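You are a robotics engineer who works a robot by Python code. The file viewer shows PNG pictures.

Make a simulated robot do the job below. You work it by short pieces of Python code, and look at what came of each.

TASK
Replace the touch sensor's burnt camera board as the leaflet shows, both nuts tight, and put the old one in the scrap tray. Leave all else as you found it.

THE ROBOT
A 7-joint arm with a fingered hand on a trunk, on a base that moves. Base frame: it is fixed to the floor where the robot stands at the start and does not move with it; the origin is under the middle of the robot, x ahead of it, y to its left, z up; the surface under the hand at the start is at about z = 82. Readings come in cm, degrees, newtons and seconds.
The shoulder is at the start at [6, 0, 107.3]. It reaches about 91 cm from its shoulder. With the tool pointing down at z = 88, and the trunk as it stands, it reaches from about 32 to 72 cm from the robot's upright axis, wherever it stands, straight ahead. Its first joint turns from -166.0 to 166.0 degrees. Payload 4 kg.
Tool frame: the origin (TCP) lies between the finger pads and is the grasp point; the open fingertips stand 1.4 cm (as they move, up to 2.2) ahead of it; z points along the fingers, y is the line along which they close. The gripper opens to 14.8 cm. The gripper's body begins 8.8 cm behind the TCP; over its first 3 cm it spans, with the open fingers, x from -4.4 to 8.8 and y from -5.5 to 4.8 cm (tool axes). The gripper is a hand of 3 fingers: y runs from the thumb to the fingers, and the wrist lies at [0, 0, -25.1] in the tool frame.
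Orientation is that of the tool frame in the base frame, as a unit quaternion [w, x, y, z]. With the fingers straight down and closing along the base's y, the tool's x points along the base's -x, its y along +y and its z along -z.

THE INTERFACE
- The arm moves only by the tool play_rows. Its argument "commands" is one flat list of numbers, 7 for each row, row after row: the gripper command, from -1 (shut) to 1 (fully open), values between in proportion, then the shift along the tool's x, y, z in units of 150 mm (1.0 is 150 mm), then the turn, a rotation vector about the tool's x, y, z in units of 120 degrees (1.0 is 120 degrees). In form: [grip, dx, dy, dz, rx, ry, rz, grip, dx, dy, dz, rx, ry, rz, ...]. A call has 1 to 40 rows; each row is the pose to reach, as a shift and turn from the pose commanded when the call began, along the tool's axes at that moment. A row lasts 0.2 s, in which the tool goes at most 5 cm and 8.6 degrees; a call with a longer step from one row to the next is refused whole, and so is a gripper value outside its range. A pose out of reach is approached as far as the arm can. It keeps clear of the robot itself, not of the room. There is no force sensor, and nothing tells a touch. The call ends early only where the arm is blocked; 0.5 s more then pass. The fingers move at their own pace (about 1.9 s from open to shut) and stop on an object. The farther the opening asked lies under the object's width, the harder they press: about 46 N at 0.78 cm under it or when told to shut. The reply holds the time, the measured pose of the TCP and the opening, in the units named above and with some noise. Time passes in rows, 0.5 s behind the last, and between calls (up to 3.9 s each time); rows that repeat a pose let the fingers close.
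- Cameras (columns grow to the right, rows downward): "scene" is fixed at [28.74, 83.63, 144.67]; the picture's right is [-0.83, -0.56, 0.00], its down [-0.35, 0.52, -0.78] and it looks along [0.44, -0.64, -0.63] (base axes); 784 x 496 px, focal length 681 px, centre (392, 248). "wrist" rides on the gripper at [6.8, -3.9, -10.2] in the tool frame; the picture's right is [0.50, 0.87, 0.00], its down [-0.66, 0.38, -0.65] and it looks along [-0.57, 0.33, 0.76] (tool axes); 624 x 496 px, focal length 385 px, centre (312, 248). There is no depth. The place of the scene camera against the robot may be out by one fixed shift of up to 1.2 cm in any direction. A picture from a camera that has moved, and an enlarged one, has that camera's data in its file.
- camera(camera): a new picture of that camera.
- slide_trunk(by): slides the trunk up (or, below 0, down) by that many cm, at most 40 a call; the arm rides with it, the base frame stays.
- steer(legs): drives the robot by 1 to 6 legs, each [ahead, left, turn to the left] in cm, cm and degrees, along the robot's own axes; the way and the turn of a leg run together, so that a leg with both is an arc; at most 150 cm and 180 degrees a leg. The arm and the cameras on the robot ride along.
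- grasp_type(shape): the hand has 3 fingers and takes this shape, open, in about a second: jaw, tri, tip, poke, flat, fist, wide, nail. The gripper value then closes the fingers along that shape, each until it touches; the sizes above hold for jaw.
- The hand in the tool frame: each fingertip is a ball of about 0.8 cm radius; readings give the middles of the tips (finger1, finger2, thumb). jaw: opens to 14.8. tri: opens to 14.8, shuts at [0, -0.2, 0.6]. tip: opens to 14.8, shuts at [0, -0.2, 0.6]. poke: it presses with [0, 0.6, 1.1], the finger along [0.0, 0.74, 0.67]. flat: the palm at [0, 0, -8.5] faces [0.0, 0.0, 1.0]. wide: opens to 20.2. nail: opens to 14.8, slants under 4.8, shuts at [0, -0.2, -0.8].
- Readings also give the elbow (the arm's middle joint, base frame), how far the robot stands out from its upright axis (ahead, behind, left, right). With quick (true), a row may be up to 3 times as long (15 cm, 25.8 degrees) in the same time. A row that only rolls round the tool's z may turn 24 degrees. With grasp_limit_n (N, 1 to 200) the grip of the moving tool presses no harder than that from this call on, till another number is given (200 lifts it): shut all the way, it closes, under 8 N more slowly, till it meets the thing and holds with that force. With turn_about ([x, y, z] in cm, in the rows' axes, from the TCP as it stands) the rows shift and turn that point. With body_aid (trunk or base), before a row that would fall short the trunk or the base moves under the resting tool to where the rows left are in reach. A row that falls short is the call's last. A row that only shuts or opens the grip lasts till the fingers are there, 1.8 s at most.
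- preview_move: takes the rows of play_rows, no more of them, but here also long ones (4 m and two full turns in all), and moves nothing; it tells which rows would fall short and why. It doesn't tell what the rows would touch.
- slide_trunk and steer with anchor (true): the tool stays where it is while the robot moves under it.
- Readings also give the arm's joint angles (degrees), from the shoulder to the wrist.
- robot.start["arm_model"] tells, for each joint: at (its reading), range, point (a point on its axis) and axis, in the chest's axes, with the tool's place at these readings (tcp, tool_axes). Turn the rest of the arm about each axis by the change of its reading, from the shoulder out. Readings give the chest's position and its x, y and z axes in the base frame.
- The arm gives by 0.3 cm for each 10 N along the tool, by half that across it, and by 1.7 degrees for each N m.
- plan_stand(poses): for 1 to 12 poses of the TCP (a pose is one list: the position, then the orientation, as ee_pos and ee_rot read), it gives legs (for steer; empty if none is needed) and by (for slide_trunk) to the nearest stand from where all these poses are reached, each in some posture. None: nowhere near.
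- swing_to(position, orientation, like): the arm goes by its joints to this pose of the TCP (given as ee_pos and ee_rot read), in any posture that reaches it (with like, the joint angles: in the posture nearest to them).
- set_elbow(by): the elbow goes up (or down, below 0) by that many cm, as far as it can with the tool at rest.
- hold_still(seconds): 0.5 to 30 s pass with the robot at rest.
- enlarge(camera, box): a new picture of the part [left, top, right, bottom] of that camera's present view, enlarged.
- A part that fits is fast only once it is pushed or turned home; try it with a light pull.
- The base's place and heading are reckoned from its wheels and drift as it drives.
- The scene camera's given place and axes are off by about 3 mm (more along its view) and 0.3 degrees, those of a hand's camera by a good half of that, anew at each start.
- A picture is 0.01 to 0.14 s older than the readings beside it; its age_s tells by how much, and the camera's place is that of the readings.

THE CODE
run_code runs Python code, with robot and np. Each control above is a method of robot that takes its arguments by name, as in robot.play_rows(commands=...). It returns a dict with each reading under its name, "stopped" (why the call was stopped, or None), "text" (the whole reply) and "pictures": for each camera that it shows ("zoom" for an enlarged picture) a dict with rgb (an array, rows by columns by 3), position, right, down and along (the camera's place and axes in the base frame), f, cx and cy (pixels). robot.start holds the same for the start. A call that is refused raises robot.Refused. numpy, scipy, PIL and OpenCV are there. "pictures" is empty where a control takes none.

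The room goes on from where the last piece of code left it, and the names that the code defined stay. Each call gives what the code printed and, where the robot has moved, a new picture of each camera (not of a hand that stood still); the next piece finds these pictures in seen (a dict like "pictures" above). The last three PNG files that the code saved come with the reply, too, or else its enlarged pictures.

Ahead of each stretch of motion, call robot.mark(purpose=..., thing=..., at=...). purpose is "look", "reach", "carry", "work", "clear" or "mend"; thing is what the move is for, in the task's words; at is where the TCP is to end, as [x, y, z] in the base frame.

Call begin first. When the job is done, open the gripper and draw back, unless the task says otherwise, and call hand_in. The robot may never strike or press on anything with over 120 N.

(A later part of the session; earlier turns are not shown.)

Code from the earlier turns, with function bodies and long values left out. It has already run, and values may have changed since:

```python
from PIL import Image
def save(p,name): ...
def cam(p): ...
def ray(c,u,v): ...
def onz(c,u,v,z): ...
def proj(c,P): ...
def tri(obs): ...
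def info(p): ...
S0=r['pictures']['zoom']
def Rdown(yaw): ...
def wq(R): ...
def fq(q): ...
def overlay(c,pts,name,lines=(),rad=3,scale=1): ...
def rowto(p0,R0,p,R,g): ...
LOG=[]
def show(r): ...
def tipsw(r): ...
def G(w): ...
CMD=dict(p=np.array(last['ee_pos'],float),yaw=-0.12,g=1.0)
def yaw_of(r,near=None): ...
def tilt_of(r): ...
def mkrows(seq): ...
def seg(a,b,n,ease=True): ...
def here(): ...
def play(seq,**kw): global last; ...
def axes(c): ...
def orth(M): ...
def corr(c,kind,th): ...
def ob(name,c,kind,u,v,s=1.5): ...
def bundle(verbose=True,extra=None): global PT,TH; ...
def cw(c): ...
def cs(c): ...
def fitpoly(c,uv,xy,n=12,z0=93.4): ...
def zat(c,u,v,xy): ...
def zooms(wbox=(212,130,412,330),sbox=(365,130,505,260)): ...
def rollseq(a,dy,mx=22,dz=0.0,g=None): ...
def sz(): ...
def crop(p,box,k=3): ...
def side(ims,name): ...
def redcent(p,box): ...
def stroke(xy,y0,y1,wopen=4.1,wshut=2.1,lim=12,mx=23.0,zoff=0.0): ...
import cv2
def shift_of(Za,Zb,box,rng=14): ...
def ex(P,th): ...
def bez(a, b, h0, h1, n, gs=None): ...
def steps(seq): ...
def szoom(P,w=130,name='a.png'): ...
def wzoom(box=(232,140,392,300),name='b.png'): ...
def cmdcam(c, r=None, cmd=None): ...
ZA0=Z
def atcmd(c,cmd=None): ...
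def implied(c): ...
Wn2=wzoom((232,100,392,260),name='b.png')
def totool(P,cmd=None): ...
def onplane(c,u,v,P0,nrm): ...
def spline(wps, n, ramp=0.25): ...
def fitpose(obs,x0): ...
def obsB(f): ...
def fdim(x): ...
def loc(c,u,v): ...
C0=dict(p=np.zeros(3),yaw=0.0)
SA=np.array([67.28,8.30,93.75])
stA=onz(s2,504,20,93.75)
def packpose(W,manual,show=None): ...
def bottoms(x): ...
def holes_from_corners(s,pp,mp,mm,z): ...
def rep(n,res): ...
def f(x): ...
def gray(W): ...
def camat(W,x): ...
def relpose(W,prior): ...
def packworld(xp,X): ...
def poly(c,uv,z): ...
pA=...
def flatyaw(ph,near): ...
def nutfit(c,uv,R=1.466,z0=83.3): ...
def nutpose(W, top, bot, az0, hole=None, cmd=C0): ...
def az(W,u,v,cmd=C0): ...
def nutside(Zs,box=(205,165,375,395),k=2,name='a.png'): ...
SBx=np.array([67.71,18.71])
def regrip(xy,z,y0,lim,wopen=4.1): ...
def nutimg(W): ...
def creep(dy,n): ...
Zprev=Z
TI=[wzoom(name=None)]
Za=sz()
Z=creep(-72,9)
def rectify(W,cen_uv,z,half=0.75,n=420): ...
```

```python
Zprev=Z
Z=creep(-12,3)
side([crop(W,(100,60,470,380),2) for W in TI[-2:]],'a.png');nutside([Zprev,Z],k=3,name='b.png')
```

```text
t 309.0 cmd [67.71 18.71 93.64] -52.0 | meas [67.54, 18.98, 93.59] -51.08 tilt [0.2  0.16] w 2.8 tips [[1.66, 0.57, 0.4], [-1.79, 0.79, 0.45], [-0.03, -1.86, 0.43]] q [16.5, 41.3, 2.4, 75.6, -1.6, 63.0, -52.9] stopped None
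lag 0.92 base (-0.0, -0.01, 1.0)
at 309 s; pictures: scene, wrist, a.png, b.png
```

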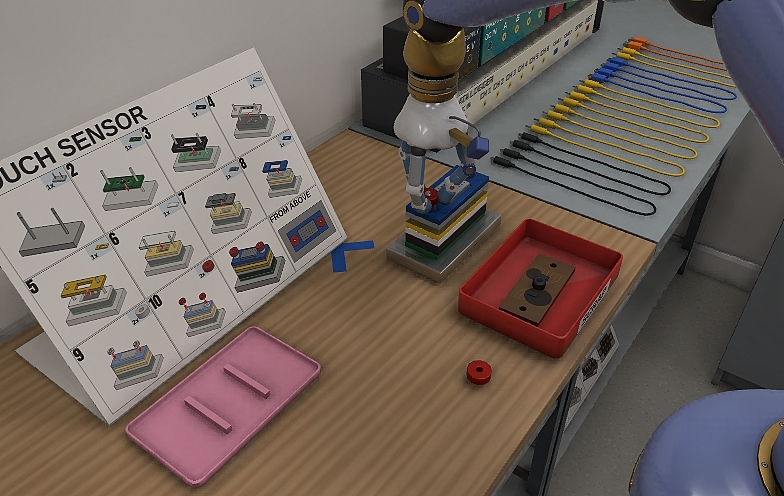

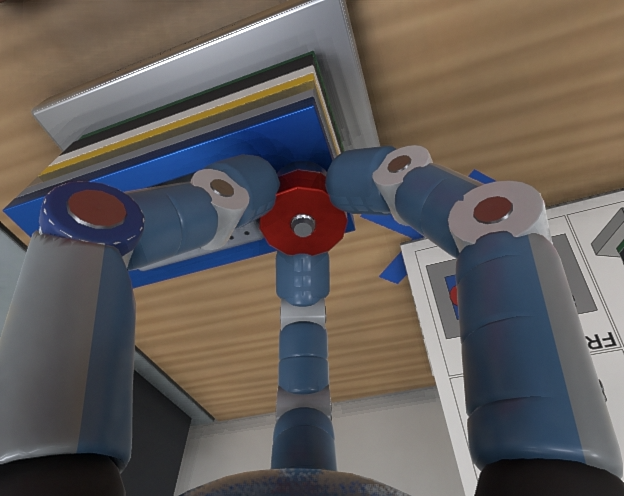

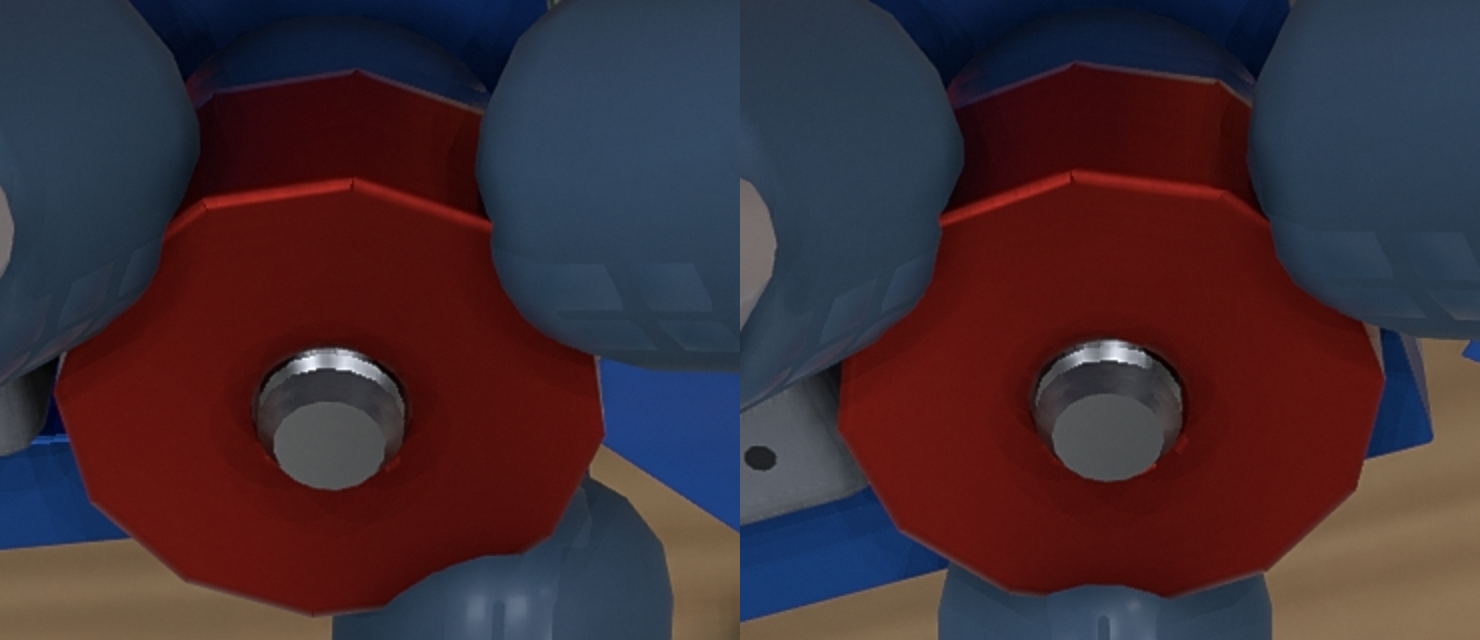

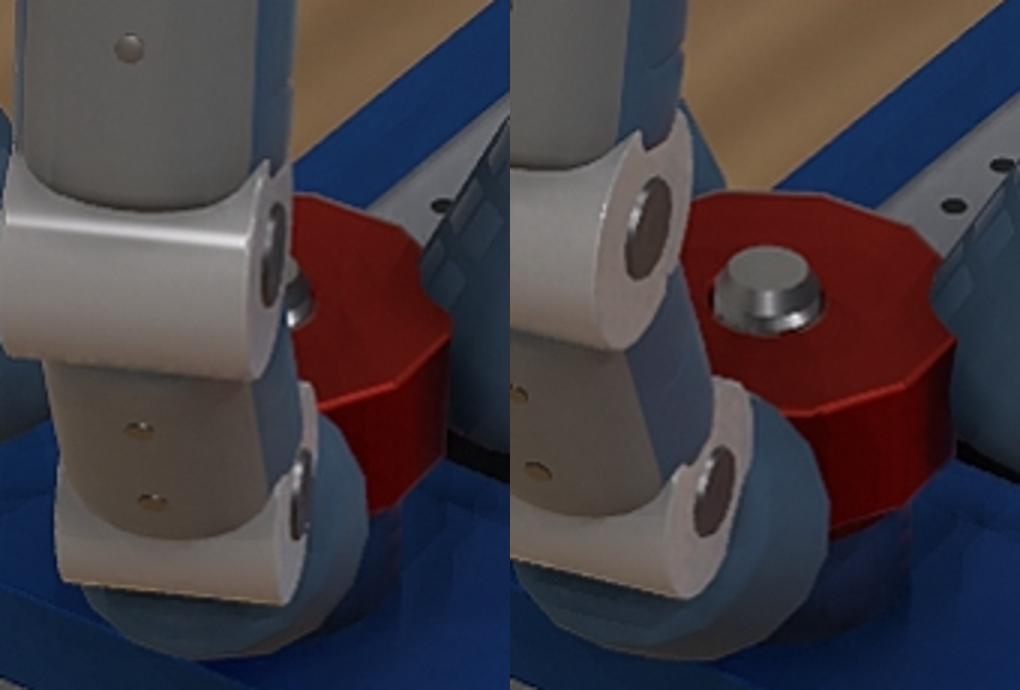

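```python
uvA=[(276,162),(343,166),(395,200),(420,257),(411,312),(372,353),(314,371),(254,366),(203,338),(177,290),(180,233),(214,185)]
print(nutfit(cw(Wn2),uvA))
robot.mark(purpose='clear',thing='nut',at=[67.7,18.7,96])
h=here();g=G(4.6)
r=play([(h[0],h[1]+4,G(4.0)),(h[0]+[0,0,0.3],h[1]+4,g),(h[0]+[0,0,1.3],h[1]+4,g),(h[0]+[0,0,2.5],h[1]+4,g)])
ZB_tight=sz()
NA=np.array([50.93,33.98]);Y2=flatyaw(pA[1],-15)
robot.mark(purpose='reach',thing='second nut',at=[NA[0],NA[1],83.58])
h=here()
seq=spline([h,(h[0]+[-0.5,0.5,1.2],h[1],g),((60,26,96),-35,g),((52,33.2,93),Y2,g),((NA[0],NA[1],89),Y2,g),((NA[0],NA[1],85.6),Y2,g)],14,0.3)
steps(seq);print([p.round(1).tolist() for p,_,_ in seq])
r=play(seq+[seq[-1]])
Wm1=wzoom((232,100,392,260),name='b.png');nutside([S0,ZB_tight],k=3)
```

```text
(83.64684497241736, (array([50.838, 34.086]), -6.1, np.float64(1.466)))
t 310.4 cmd [67.71 18.71 96.14] -48.0 | meas [67.73, 18.74, 96.16] -47.9 tilt [-0.16  0.2 ] w 4.58 tips [[2.72, 1.43, 0.64], [-2.68, 1.45, 0.66], [-0.01, -3.14, 0.57]] q [17.2, 40.2, 3.2, 73.1, -2.0, 66.9, -56.0] stopped None
rows 14 max step 2.46 max turn 3.2
[[67.3, 19.1, 96.6], [66.2, 20.1, 96.8], [64.6, 21.6, 96.7], [62.8, 23.3, 96.4], [61.1, 25.0, 96.0], [59.3, 26.6, 95.5], [57.5, 28.2, 94.9], [55.8, 29.8, 94.2], [54.1, 31.3, 93.3], [52.5, 32.7, 91.9], [51.5, 33.6, 89.9], [51.0, 33.9, 87.8], [50.9, 34.0, 86.3], [50.9, 34.0, 85.6]]
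t 313.5 cmd [50.93 33.98 85.6 ] -21.1 | meas [50.92, 33.99, 85.69] -21.09 tilt [ 0.2  -0.15] w 4.58 tips [[2.72, 1.43, 0.64], [-2.68, 1.45, 0.66], [-0.01, -3.14, 0.57]] q [6.0, 24.1, 8.4, 125.0, -6.9, 31.2, -61.3] stopped None
at 314 s; pictures: scene, wrist, b.png, a.png
```

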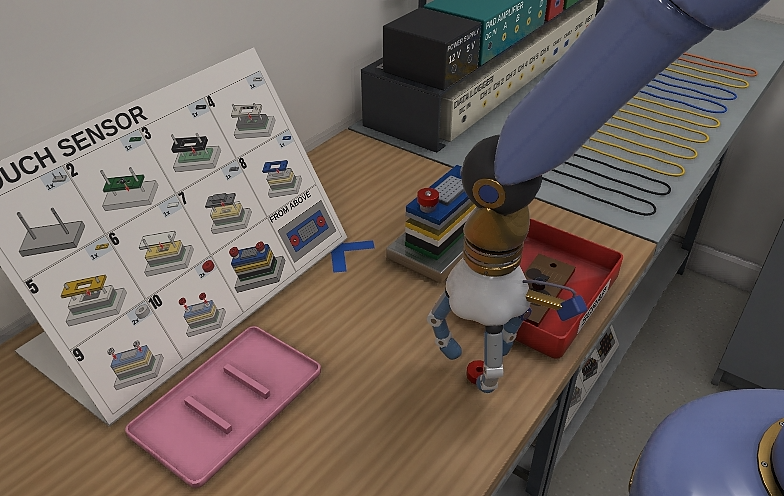

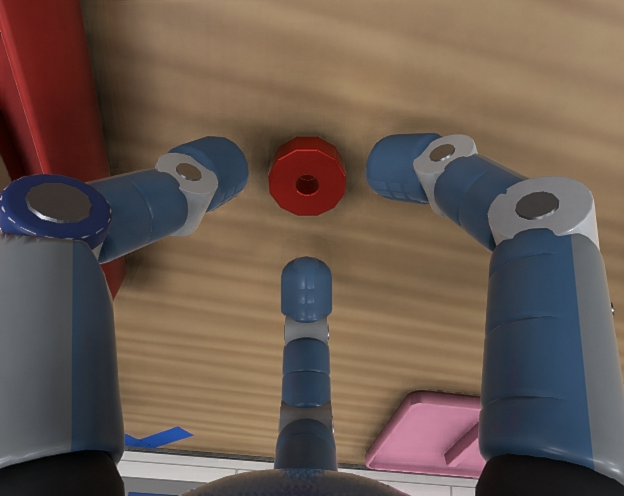

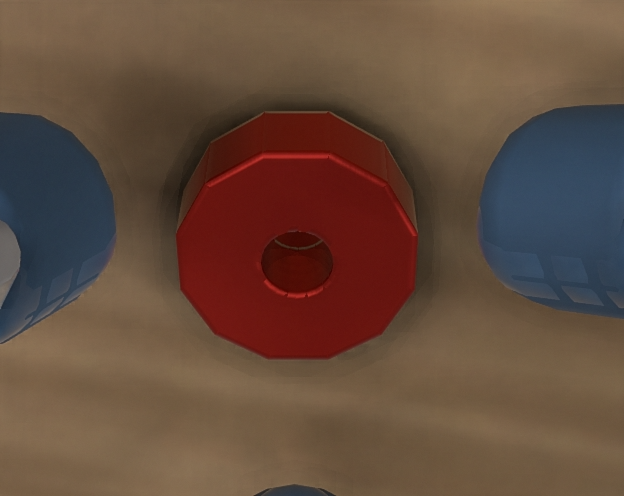

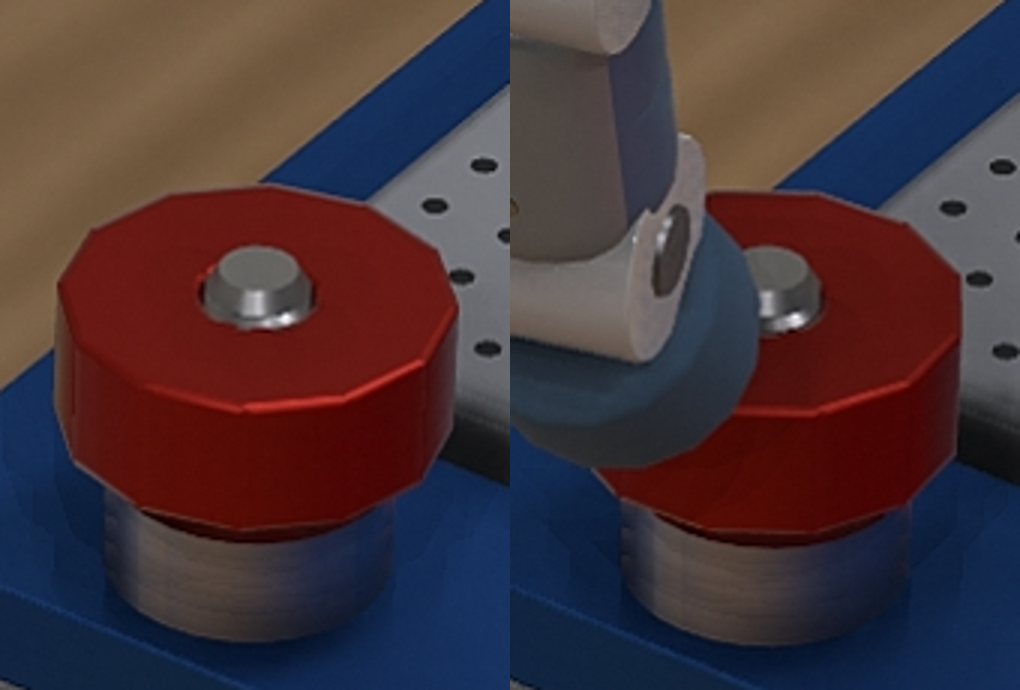

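```python
NA=onz(cw(atcmd(Wm1)),297,263,83.46)[:2];print(NA)
h=here();b=(np.r_[NA,83.52],Y2,h[2])
r=play(seg(h,b,4)+[b,(b[0],Y2,G(2.0)),(b[0],Y2,G(2.0))],grasp_limit_n=12)
robot.mark(purpose='carry',thing='second nut',at=[SA[0],SA[1],94.1])
h=here();r=play([(h[0]+[0,0,z],Y2,h[2]) for z in (0.3,0.9,1.7)])
Wm2=wzoom(name='b.png')
```

```text
[50.788 33.917]
t 315.7 cmd [50.788 33.917 83.52 ] -21.1 | meas [50.8, 34.03, 83.46] -21.09 tilt [ 0.2  -0.15] w 2.75 tips [[1.67, 0.91, 0.45], [-1.86, 1.01, 0.47], [-0.04, -1.88, 0.54]] q [5.4, 27.1, 7.7, 125.5, -7.8, 27.6, -60.4] stopped None
t 317.5 cmd [50.788 33.917 85.22 ] -21.1 | meas [50.8, 34.02, 85.19] -21.09 tilt [ 0.2  -0.15] w 2.74 tips [[1.67, 0.91, 0.45], [-1.86, 1.01, 0.47], [-0.04, -1.88, 0.54]] q [6.0, 24.7, 8.3, 125.5, -7.2, 30.0, -61.0] stopped None
at 318 s; pictures: scene, wrist, b.png
```

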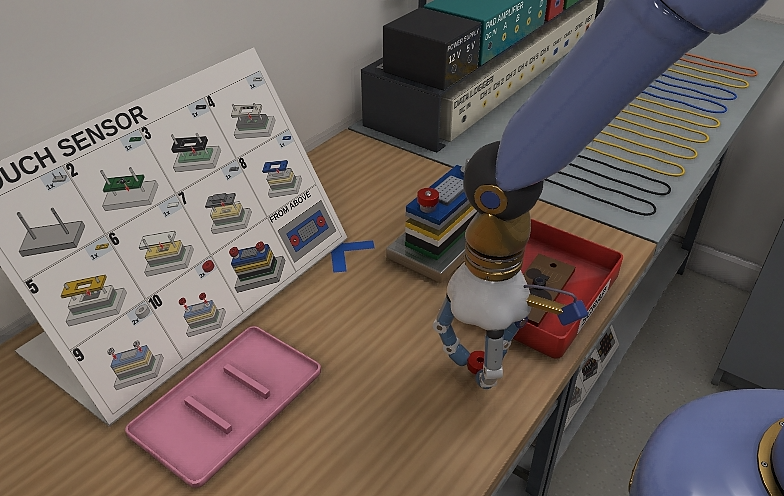

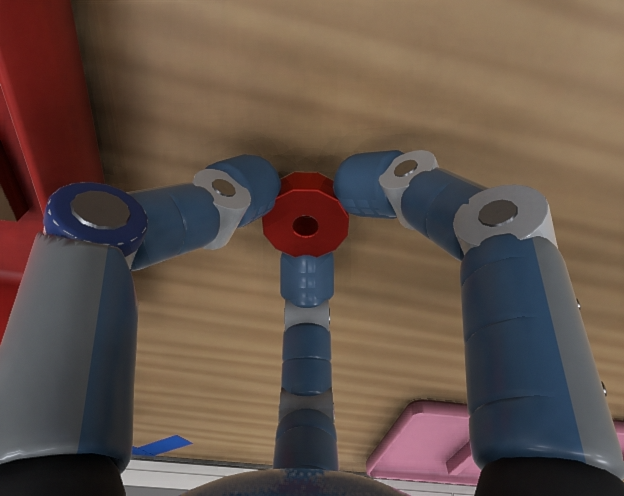

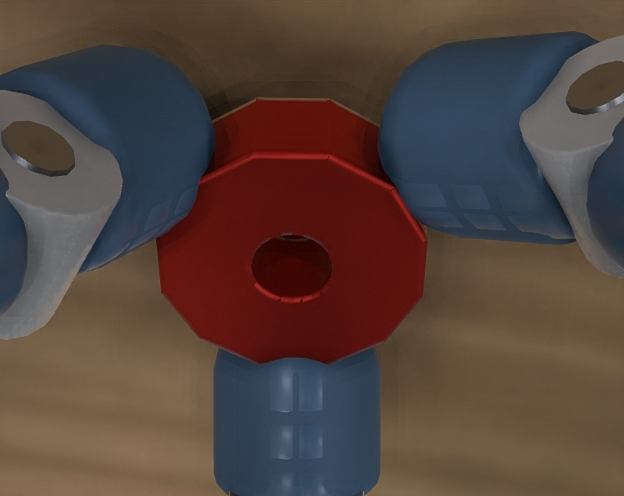

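```python
top=[(0,253,156),(1,329,156),(2,393,188),(3,426,237),(4,424,295),(5,388,339),(6,328,364),(7,259,363),(8,198,339),(9,161,292),(10,158,237)]
bot=[(0,257,99),(1,330,99)]
a0=az(Wm2,253,156);print(a0, az(Wm2,329,156))
x,e,hub=nutpose(Wm2,top,bot,a0,hole=(291,267));print(x,e,hub,C0)
W=wzoom(name='b.png')
s=robot.camera(camera='scene')['pictures']['scene'];save(s,'a.png')
for L in LOG[-45:]:
    c,r=L;print(r['time_s'],c['p'].round(2),round(c['yaw'],1),round(c['g'],2),r['ee_pos'],r['grip_width'])
```

```text
-130.46234658385464 -163.83586412786954
[ 0.118 -0.017  0.05  -0.305  1.397 -4.709] 2.98 [ 0.082 -0.023 -1.41 ] {'p': array([0., 0., 0.]), 'yaw': 0.0}
178.3 [67.49 13.61 85.45] 27.3 -1.0 [67.44, 13.73, 85.27] 1.45
179.6 [67.49 13.61 86.65] 27.3 -1.0 [67.5, 13.54, 86.55] 1.33
182.3 [67.46 13.58 96.  ] 27.3 -1.0 [67.53, 13.71, 95.87] 1.31
187.2 [51.3  16.2  84.05] 27.3 -1.0 [51.25, 16.3, 83.93] 1.3
189.7 [52.1  18.1  91.25] 19.3 -0.59 [51.92, 18.02, 91.39] 2.92
194.1 [72.97 50.23 88.  ] -2.6 0.19 [72.79, 50.45, 87.72] 8.81
197.0 [73.16 50.27 84.42] -2.8 -0.35 [72.96, 50.43, 84.28] 6.03
198.4 [73.16 50.27 87.42] -2.8 -0.35 [73.12, 50.42, 87.35] 6.08
203.2 [67.31  9.91 95.45] -1.9 -0.35 [67.41, 9.98, 95.3] 6.03
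205.0 [67.23  9.74 93.85] -1.9 -0.35 [67.18, 9.65, 93.64] 6.03
207.8 [67.29  9.77 85.72] -1.9 -0.35 [67.32, 9.77, 85.8] 6.04
209.9 [67.29  9.77 89.02] -1.9 0.3 [67.28, 9.89, 89.1] 9.54
214.4 [70.55 34.2  91.5 ] -92.7 0.42 [70.58, 34.17, 91.44] 10.26
218.6 [70.55 33.85 83.58] -93.0 -0.3 [70.54, 33.89, 83.49] 6.41
220.3 [70.55 33.85 86.58] -93.0 -0.3 [70.47, 33.93, 86.53] 6.61
225.6 [68.81 13.32 96.  ] -92.2 -0.3 [68.9, 13.52, 95.9] 6.6
226.9 [69.   13.27 95.65] -92.2 -0.3 [69.07, 13.39, 95.55] 6.6
229.1 [69.11 13.27 94.1 ] -92.2 -0.3 [69.1, 13.42, 94.02] 6.6
231.7 [69.11 13.27 89.5 ] -92.2 -0.3 [69.07, 13.36, 89.38] 6.61
233.7 [69.11 13.27 86.55] -92.2 -0.3 [69.08, 13.31, 86.79] 6.61
234.9 [68.81 13.27 86.85] -92.2 0.42 [68.74, 13.31, 86.86] 10.51
239.6 [58.05 33.42 85.6 ] -18.8 -0.38 [57.9, 33.5, 85.64] 4.65
241.8 [57.83 33.46 83.58] -18.8 -0.73 [57.56, 33.5, 83.62] 2.65
242.9 [57.83 33.46 85.28] -18.8 -0.73 [57.63, 33.56, 85.26] 2.62
246.5 [67.66 18.71 95.9 ] 56.0 -0.73 [67.56, 18.74, 95.96] 2.69
248.2 [67.66 18.71 94.1 ] 56.0 -0.73 [67.53, 18.79, 94.14] 2.72
252.5 [67.71 18.71 93.97] -274.0 -0.73 [67.54, 18.84, 94.05] 2.71
262.1 [67.71 18.71 93.95] -274.0 -0.72 [67.61, 18.71, 93.89] 2.69
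271.5 [67.71 18.71 93.84] -274.0 -0.72 [67.66, 18.86, 93.73] 2.55
280.3 [67.71 18.71 93.72] -184.0 -0.72 [67.53, 18.67, 93.59] 2.62
283.4 [67.71 18.71 93.67] -274.0 -0.72 [67.7, 18.78, 93.59] 2.59
288.8 [67.71 18.71 93.66] -25.0 -0.74 [67.73, 18.82, 93.67] 3.05
291.0 [67.71 18.71 93.66] -73.0 -0.74 [67.75, 18.86, 93.67] 3.03
292.4 [67.71 18.71 93.66] -105.0 -0.74 [67.73, 18.76, 93.65] 3.03
293.9 [67.71 18.71 93.66] -150.0 -0.74 [67.76, 18.73, 93.63] 3.0
296.5 [67.71 18.71 93.66] -210.0 -0.74 [67.96, 18.74, 93.6] 3.0
297.9 [67.71 18.71 93.66] -234.0 -0.74 [67.92, 18.7, 93.61] 2.98
299.6 [67.71 18.71 93.66] -280.0 -0.74 [67.68, 18.66, 93.62] 2.87
305.6 [67.71 18.71 93.64] 32.0 -0.74 [67.64, 18.72, 93.57] 2.93
307.9 [67.71 18.71 93.64] -40.0 -0.74 [67.69, 19.19, 93.62] 2.8
309.0 [67.71 18.71 93.64] -52.0 -0.74 [67.54, 18.98, 93.59] 2.8
310.4 [67.71 18.71 96.14] -48.0 -0.38 [67.73, 18.74, 96.16] 4.58
313.5 [50.93 33.98 85.6 ] -21.1 -0.38 [50.92, 33.99, 85.69] 4.58
315.7 [50.79 33.92 83.52] -21.1 -0.73 [50.8, 34.03, 83.46] 2.75
317.5 [50.79 33.92 85.22] -21.1 -0.73 [50.8, 34.02, 85.19] 2.74
at 318 s; pictures: b.png, a.png
```

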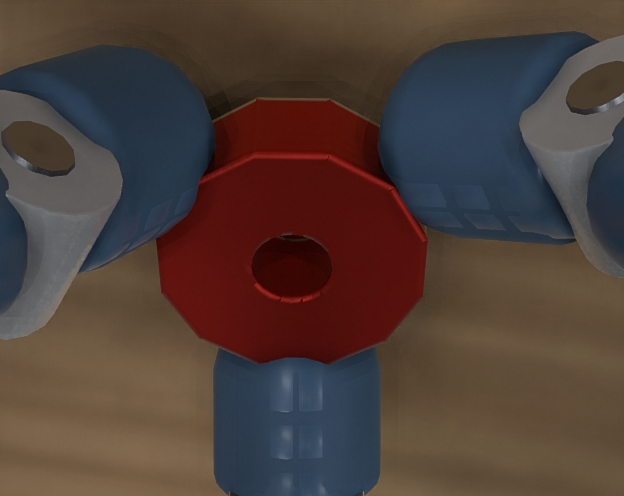

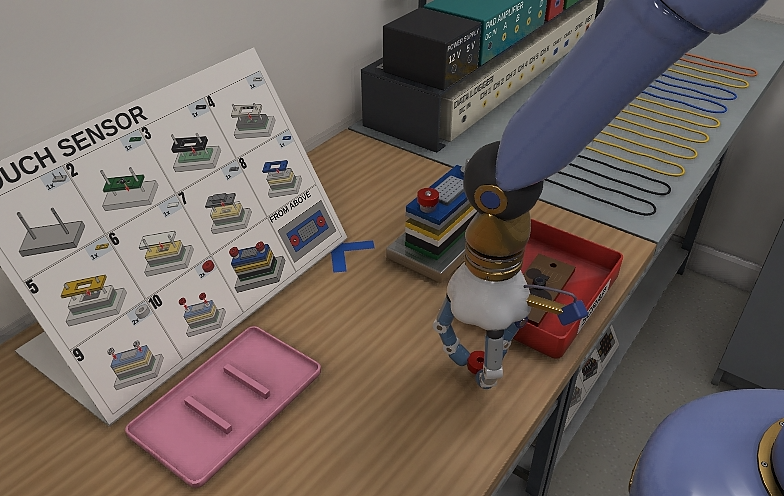

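```python
g=G(2.0)
PA=np.array([67.22,8.28,95.9])
seq=spline([here(),(np.array([51.5,33.0,93.0]),-12,g),(np.array([58.,22.,100.]),15,g),(np.array([67.22,8.28,100.5]),44,g),(PA,46,g)],16)
steps(seq)
for s in seq: print(s[0].round(1),round(s[1],1))
pv=robot.preview_move(commands=mkrows(seq));print(pv['text'])
```

```text
rows 16 max step 2.98 max turn 5.6
[50.9 33.8 86. ] -20.2
[51.1 33.5 87.4] -18.3
[51.5 32.8 89.5] -15.0
[52.4 31.4 92. ] -10.0
[53.5 29.6 94. ] -4.6
[54.8 27.5 95.6] 0.9
[56.3 25.2 96.9] 6.6
[57.7 22.8 97.9] 12.1
[59.3 20.4 98.7] 17.7
[60.9 17.9 99.2] 23.2
[62.5 15.4 99.6] 28.7
[64.1 12.9 99.6] 34.2
[65.7 10.5 99.1] 39.8
[66.8  8.9 97.9] 43.8
[67.2  8.3 96.6] 45.5
[67.2  8.3 95.9] 46.0
every row is in reach
fingertips at the last pose, as now bent (base frame): [[65.4, 7.8, 95.4], [67.8, 10.3, 95.4], [68.6, 7.0, 95.4]]
at 318 s; pictures: scene, wrist
```

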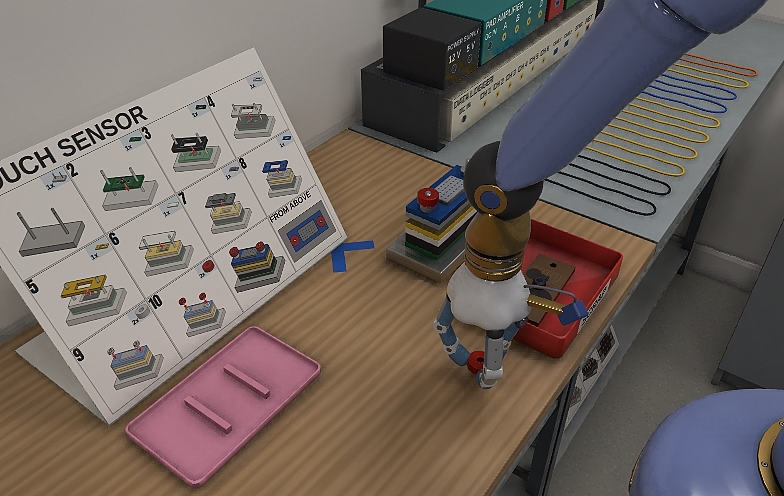

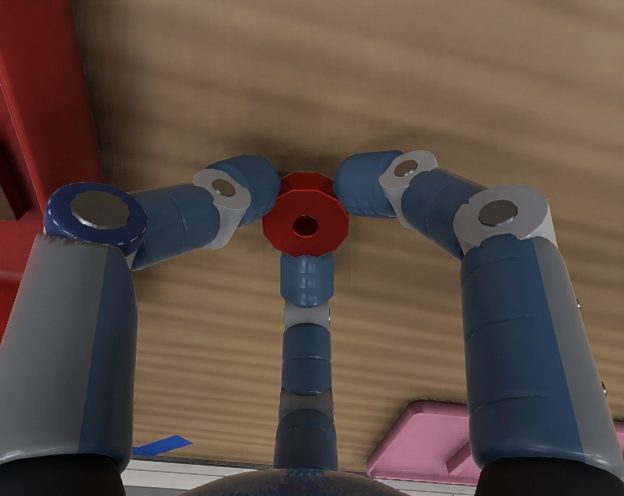

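```python
robot.mark(purpose='carry',thing='second nut',at=[67.22,8.28,94.1])
r=play(seq)
Wa=wzoom((212,90,412,300),'b.png');Za=sz();save(Za,'a.png')
```

```text
t 321.1 cmd [67.22  8.28 95.9 ] 46.0 | meas [67.17, 8.21, 95.85] 46.31 tilt [-0.17 -0.2 ] w 2.75 tips [[1.57, 0.87, 0.47], [-1.86, 1.01, 0.47], [-0.04, -1.88, 0.54]] q [34.1, 47.5, 17.6, 62.1, -13.8, 72.3, -153.9] stopped None
at 321 s; pictures: scene, wrist, b.png, a.png
```

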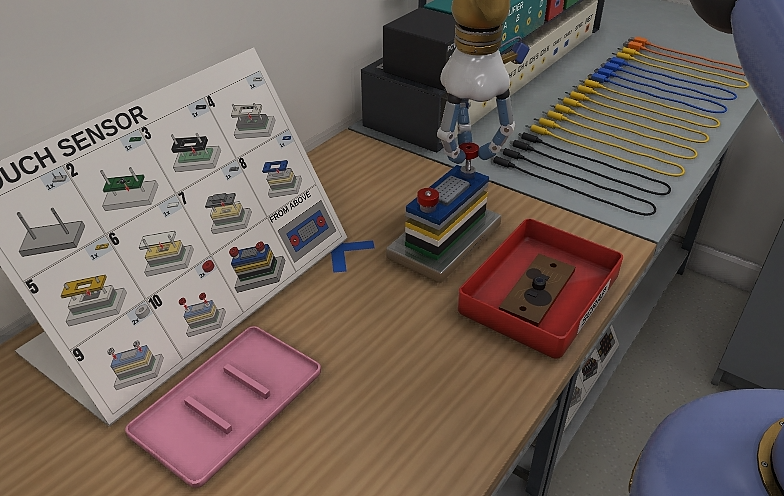

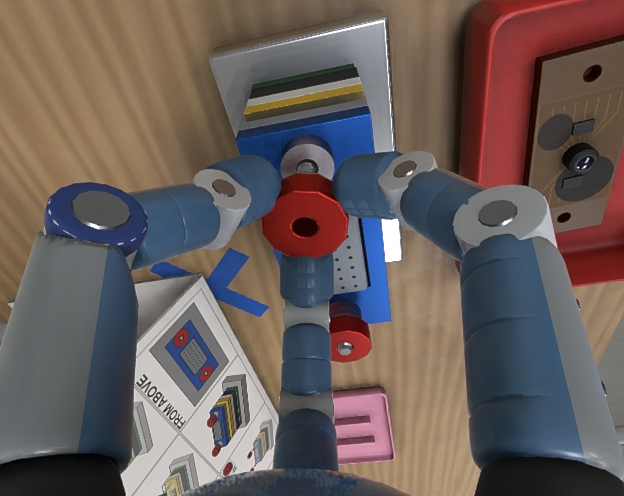

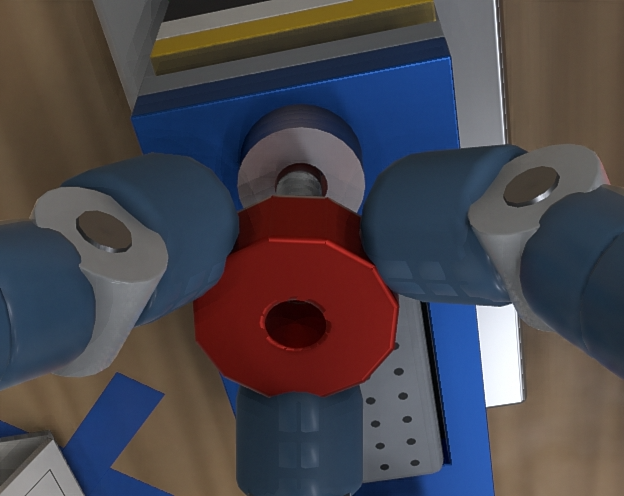

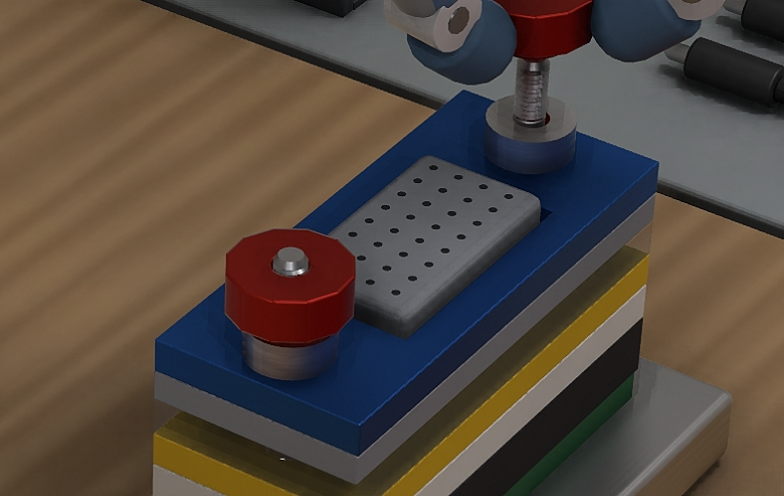

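```python
c=cw(atcmd(Wa))
print('spacer far edge',onz(c,301,128,92.06),'left',onz(c,237,185,92.06),'right',onz(c,365,187,92.06),'hole far',onz(c,301,163,92.06))
print('nut hole',onz(c,296,325,95.9-0.0),onz(c,296,325,95.9+0.05))
for P in ([67.28,8.3,92.06],[67.28,8.3,92.8],[67.28,8.3,93.75]): print(P,proj(c,np.array(P)))
Zn=szoom(np.array([67.28,8.3,94.5]),60,'a.png') if False else robot.enlarge(camera='scene',box=[438,130,503,185])['pictures']['zoom']
save(Zn,'a.png')
print(proj(cs(Zn),stA), proj(cs(Zn),np.array([67.294,8.329,95.9])), Zn['rgb'].shape)
```

```text
spacer far edge [67.032  7.352 92.06 ] left [68.369  8.103 92.06 ] right [66.233  8.679 92.06 ] hole far [67.192  7.968 92.06 ]
nut hole [67.351  8.446 95.9  ] [67.341  8.409 95.95 ]
[67.28, 8.3, 92.06] [300.902 181.159]
[67.28, 8.3, 92.8] [300.476 203.097]
[67.28, 8.3, 93.75] [299.881 233.772]
[373.412 264.877] [382.73  146.473] (496, 784, 3)
at 321 s; pictures: a.png
```

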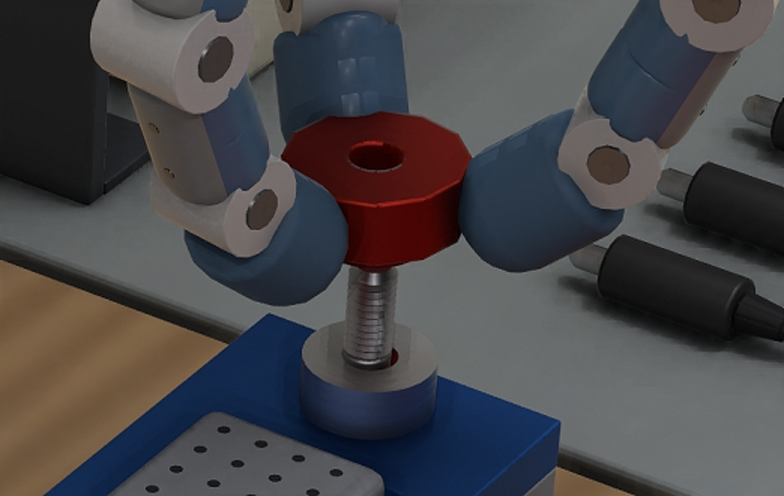

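```python
g=G(2.0)
P1=np.array([67.20,8.26,94.05])
r=play(seg(here(),(P1,46,g),7,False))
Wb=wzoom(name='b.png');Zb=robot.enlarge(camera='scene',box=[438,130,503,185])['pictures']['zoom'];save(Zb,'a.png')
Z=sz();print('base',shift_of(ZA0,Z,(680,370,740,440)))
```

```text
t 322.9 cmd [67.2   8.26 94.05] 46.0 | meas [67.08, 8.26, 94.23] 46.16 tilt [-0.12 -0.3 ] w 2.61 tips [[1.54, 0.82, 0.5], [-1.58, 0.92, 0.43], [-0.01, -1.78, 0.38]] q [34.2, 48.2, 17.4, 64.1, -14.1, 69.6, -153.5] stopped None
base (0.02, 0.0, 1.0)
at 323 s; pictures: scene, wrist, b.png, a.png
```

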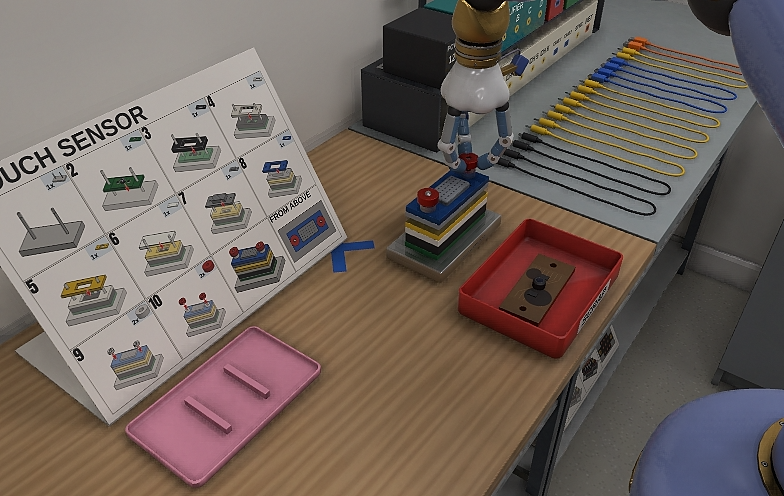

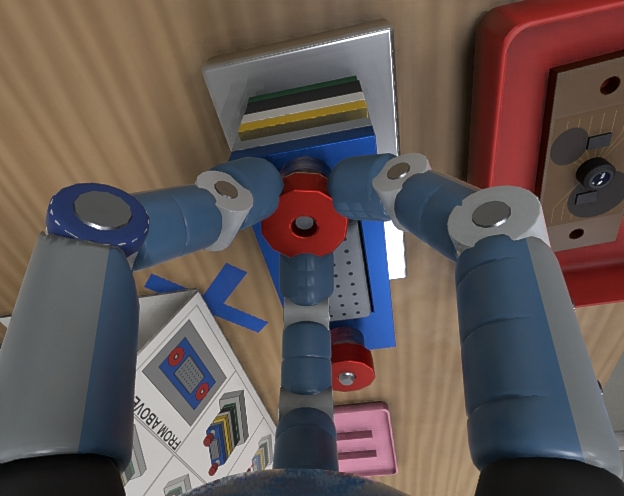

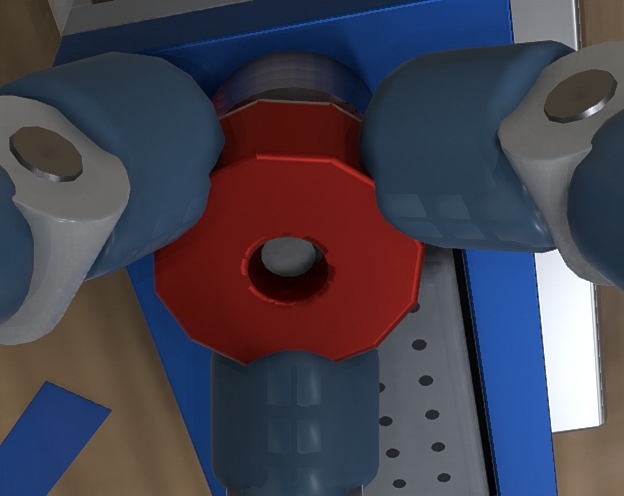

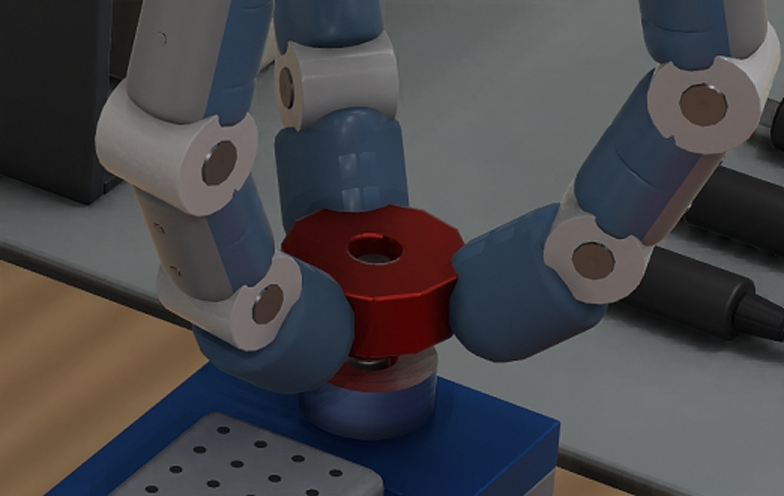

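```python
robot.mark(purpose='work',thing='second nut',at=[67.28,8.31,93.95])
PA=np.array([67.28,8.31,93.95])
h=here()
s1=[(h[0]+(PA-h[0])*k,46-d,g) for k,d in ((0.35,7),(0.7,15.5),(1,24))]
seq=s1+rollseq((PA,22,g),-306,mx=23)
steps(seq)
r=play(seq,grasp_limit_n=12)
Wb=wzoom(name='b.png');Zb1=robot.enlarge(camera='scene',box=[438,130,503,185])['pictures']['zoom'];save(Zb1,'a.png')
Z=sz();print('base',shift_of(ZA0,Z,(680,370,740,440)))
```

```text
rows 18 max step 0.05 max turn 22.8
t 326.9 cmd [67.28  8.31 93.95] -284.0 | meas [67.36, 8.28, 93.96] -284.13 tilt [ 0.28 -0.36] w 2.5 tips [[1.52, 0.9, 0.44], [-1.58, 0.92, 0.43], [0.06, -1.68, 0.53]] q [2.1, 55.4, -47.6, 64.0, 38.9, 75.2, 148.9] stopped None
base (-0.01, 0.01, 1.0)
at 327 s; pictures: scene, wrist, b.png, a.png
```

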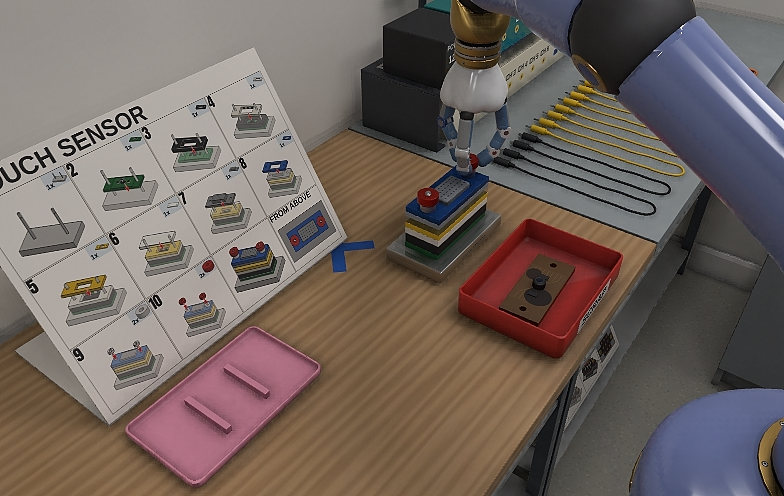

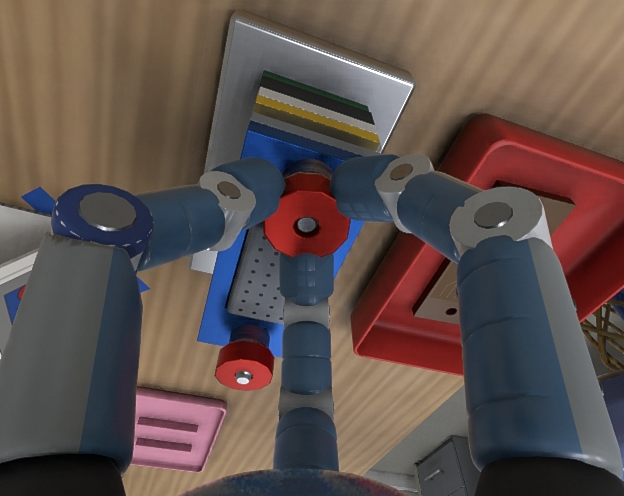

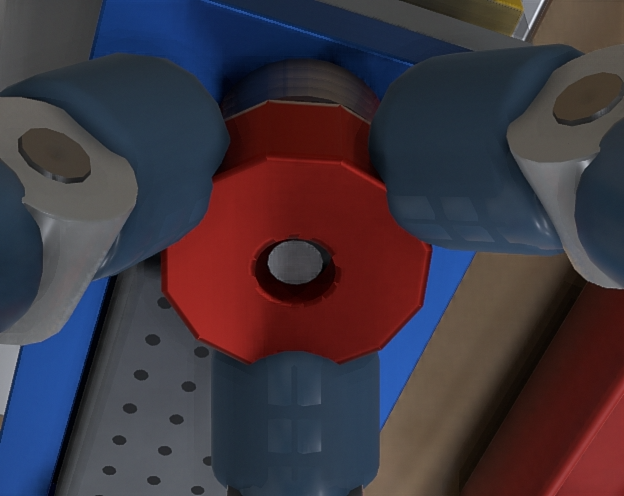

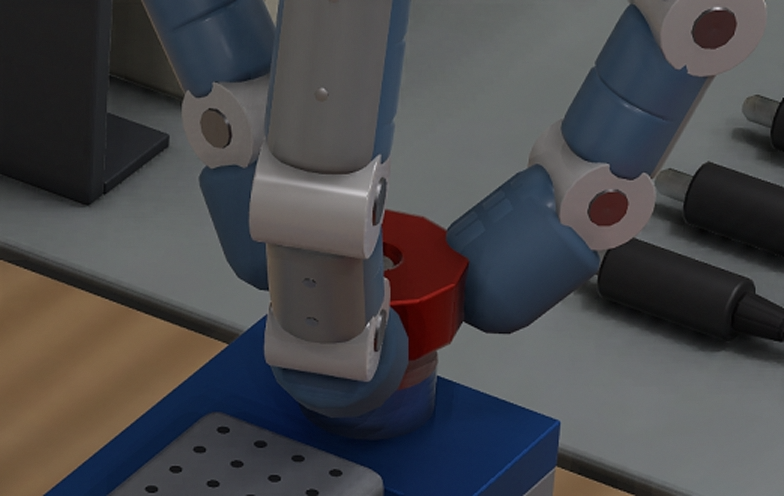

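```python
NUT=dict(turn=-330.,top=93.93)
XY=np.array([67.28,8.31])
robot.mark(purpose='work',thing='second nut',at=[67.28,8.31,93.85])
r=stroke(XY,46,-284,zoff=0.08);W1=wzoom(name=None);Z=sz();print(NUT,'base',shift_of(ZA0,Z,(680,370,740,440)))
r=stroke(XY,46,-284,zoff=0.08);W2=wzoom(name=None);Z=sz();print(NUT,'base',shift_of(ZA0,Z,(680,370,740,440)))
side([crop(w,(100,40,500,440),1) for w in (Wb,W1,W2)],'b.png');save(Z,'a.png')
```

```text
t 336.2 cmd [67.28  8.31 93.96] -284.0 | meas [67.23, 8.26, 93.84] -283.72 tilt [0.04 0.32] w 2.55 tips [[1.75, 0.87, 0.48], [-1.62, 0.98, 0.51], [-0.02, -1.97, 0.63]] q [2.3, 55.6, -47.4, 63.9, 39.1, 75.5, 148.4] stopped None
{'turn': -660.0, 'top': 93.81541666666668} base (-0.0, 0.02, 1.0)
t 345.4 cmd [67.28   8.31  93.845] -284.0 | meas [67.23, 8.39, 93.64] -283.97 tilt [0.04 0.32] w 2.67 tips [[1.75, 0.87, 0.48], [-1.62, 0.98, 0.51], [-0.06, -1.96, 0.53]] q [2.1, 55.8, -47.8, 64.0, 39.5, 75.5, 148.5] stopped None
{'turn': -990.0, 'top': 93.70083333333335} base (-0.02, 0.0, 1.0)
at 345 s; pictures: scene, wrist, b.png, a.png
```

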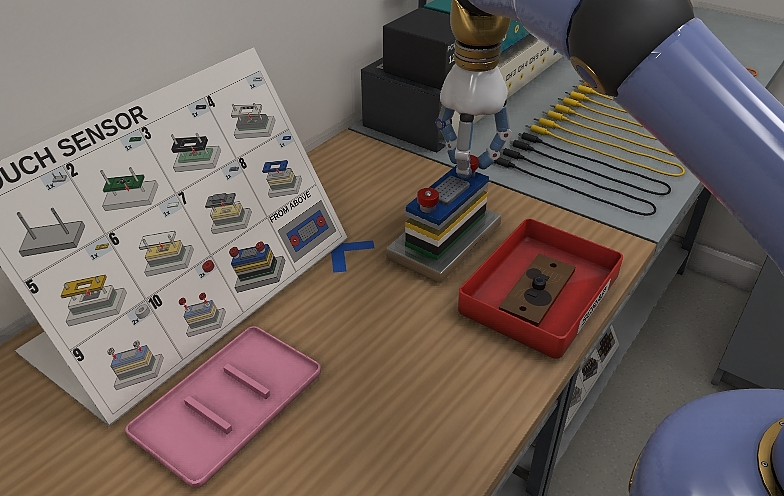

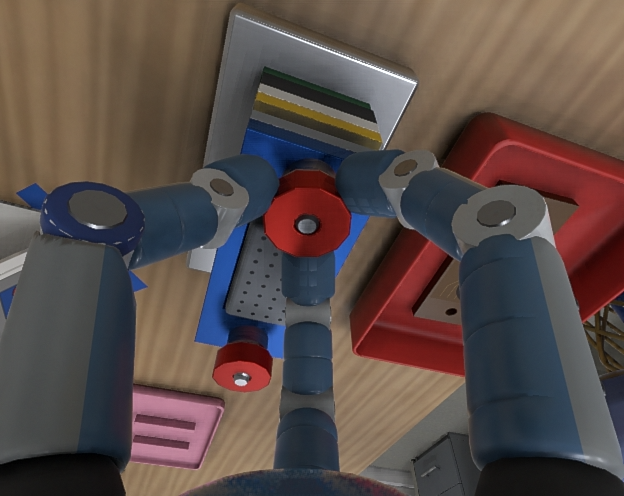

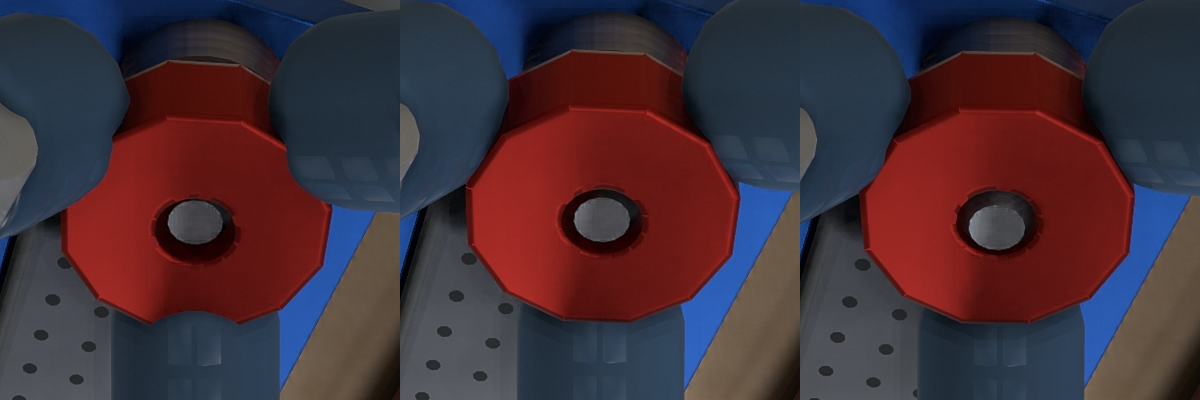

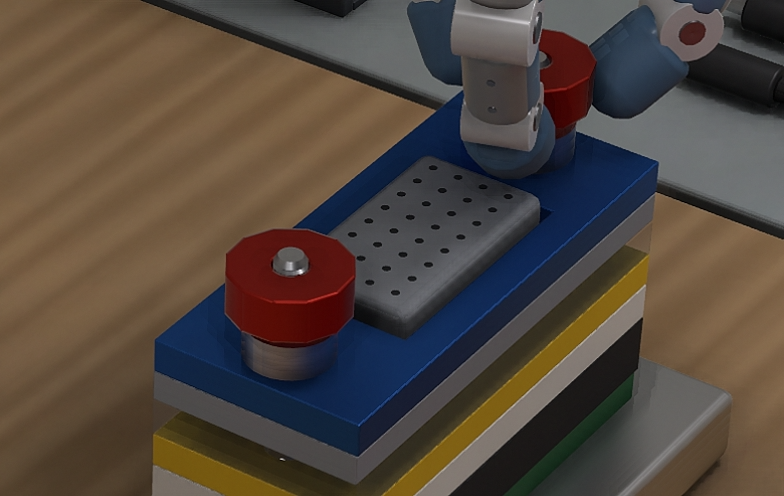

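```python
robot.mark(purpose='work',thing='second nut',at=[67.28,8.31,93.73])
r=stroke(XY,46,-284,zoff=0.08);W3=wzoom(name=None);Z=sz();print(NUT,'base',shift_of(ZA0,Z,(680,370,740,440)))
side([crop(w,(100,40,500,440),1) for w in (W2,W3)],'b.png');nutside([S0,Z],(445,0,625,200),3)
```

```text
t 355.1 cmd [67.28   8.31  93.731] -284.0 | meas [67.16, 8.36, 93.53] -283.4 tilt [ 0.23 -0.11] w 2.64 tips [[1.74, 1.05, 0.43], [-1.62, 0.98, 0.51], [-0.02, -1.98, 0.5]] q [1.9, 55.9, -47.8, 64.2, 39.5, 75.0, 148.0] stopped None
{'turn': -1320.0, 'top': 93.58625000000002} base (-0.03, -0.0, 1.0)
at 355 s; pictures: scene, wrist, b.png, a.png
```

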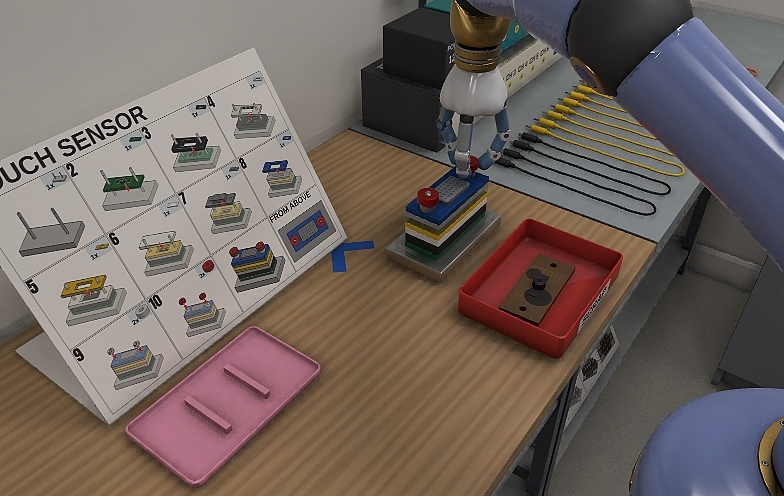

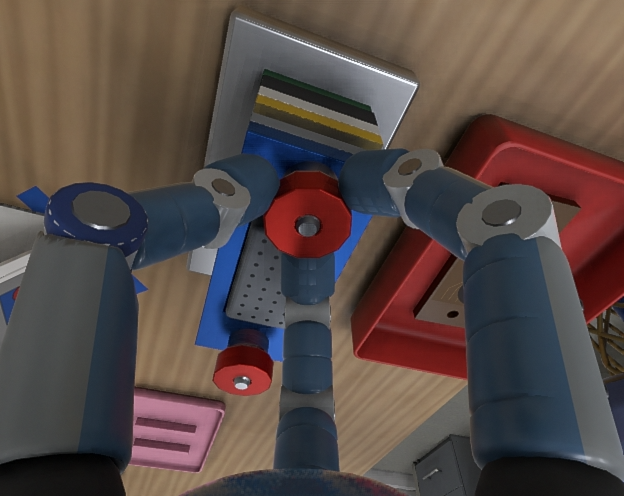

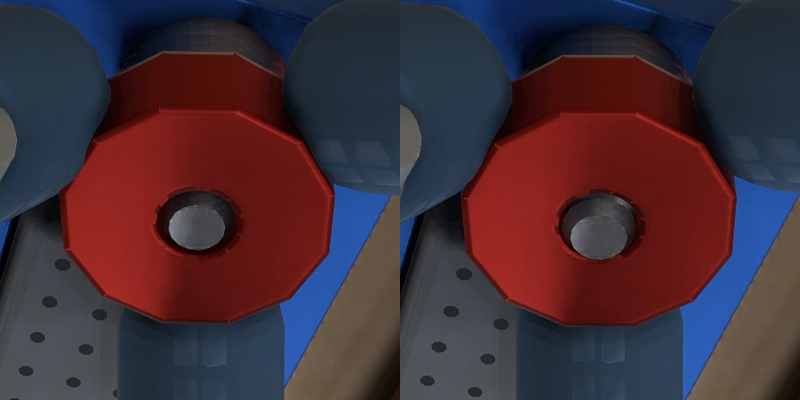

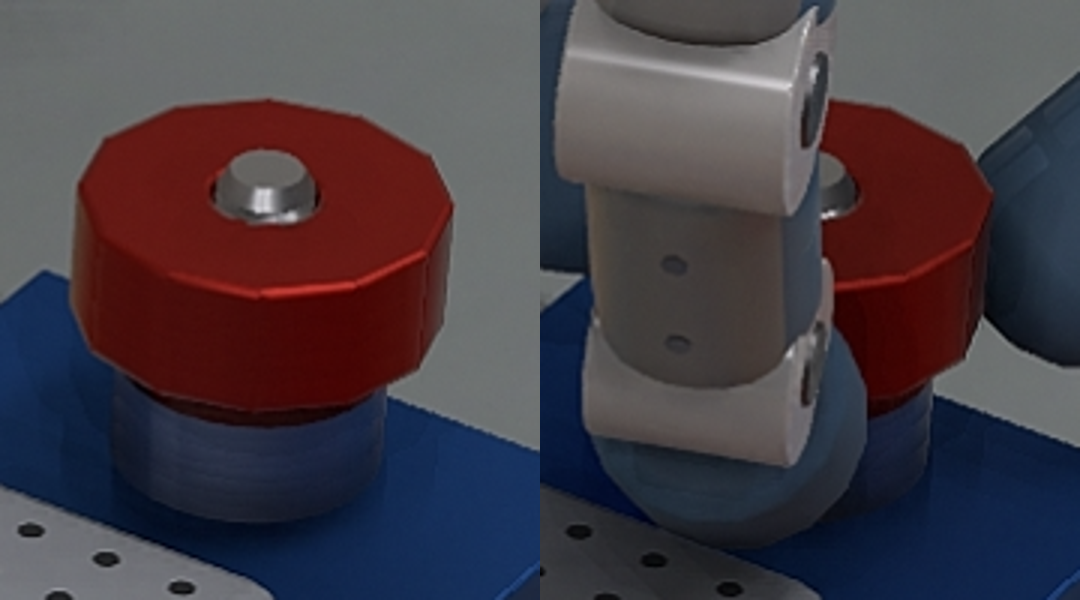

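```python
robot.mark(purpose='work',thing='second nut',at=[67.28,8.31,93.65])
seq=regrip(XY,93.65,46,22)[:-1]
seq+=rollseq(seq[-1],-200,mx=20)
steps(seq)
r=play(seq,grasp_limit_n=22)
TI=[W3,wzoom(name=None)];Z=sz();print('lag',round(yaw_of(r)-CMD['yaw'],2),'base',shift_of(ZA0,Z,(680,370,740,440)))
side([crop(w,(0,20,624,440),1) for w in TI[-2:]],'b.png');nutside([S0,Z],(445,0,625,200),3)
```

```text
rows 31 max step 0.08 max turn 22.9
t 364.0 cmd [67.28  8.31 93.65] -154.0 | meas [67.38, 8.34, 93.51] -153.51 tilt [-0.09 -0.14] w 2.65 tips [[1.62, 0.8, 0.53], [-1.63, 1.06, 0.45], [-0.02, -1.98, 0.5]] q [12.1, 49.9, -24.8, 64.0, 19.7, 70.0, 28.0] stopped None
lag 0.49 base (-0.02, -0.01, 1.0)
at 364 s; pictures: scene, wrist, b.png, a.png
```

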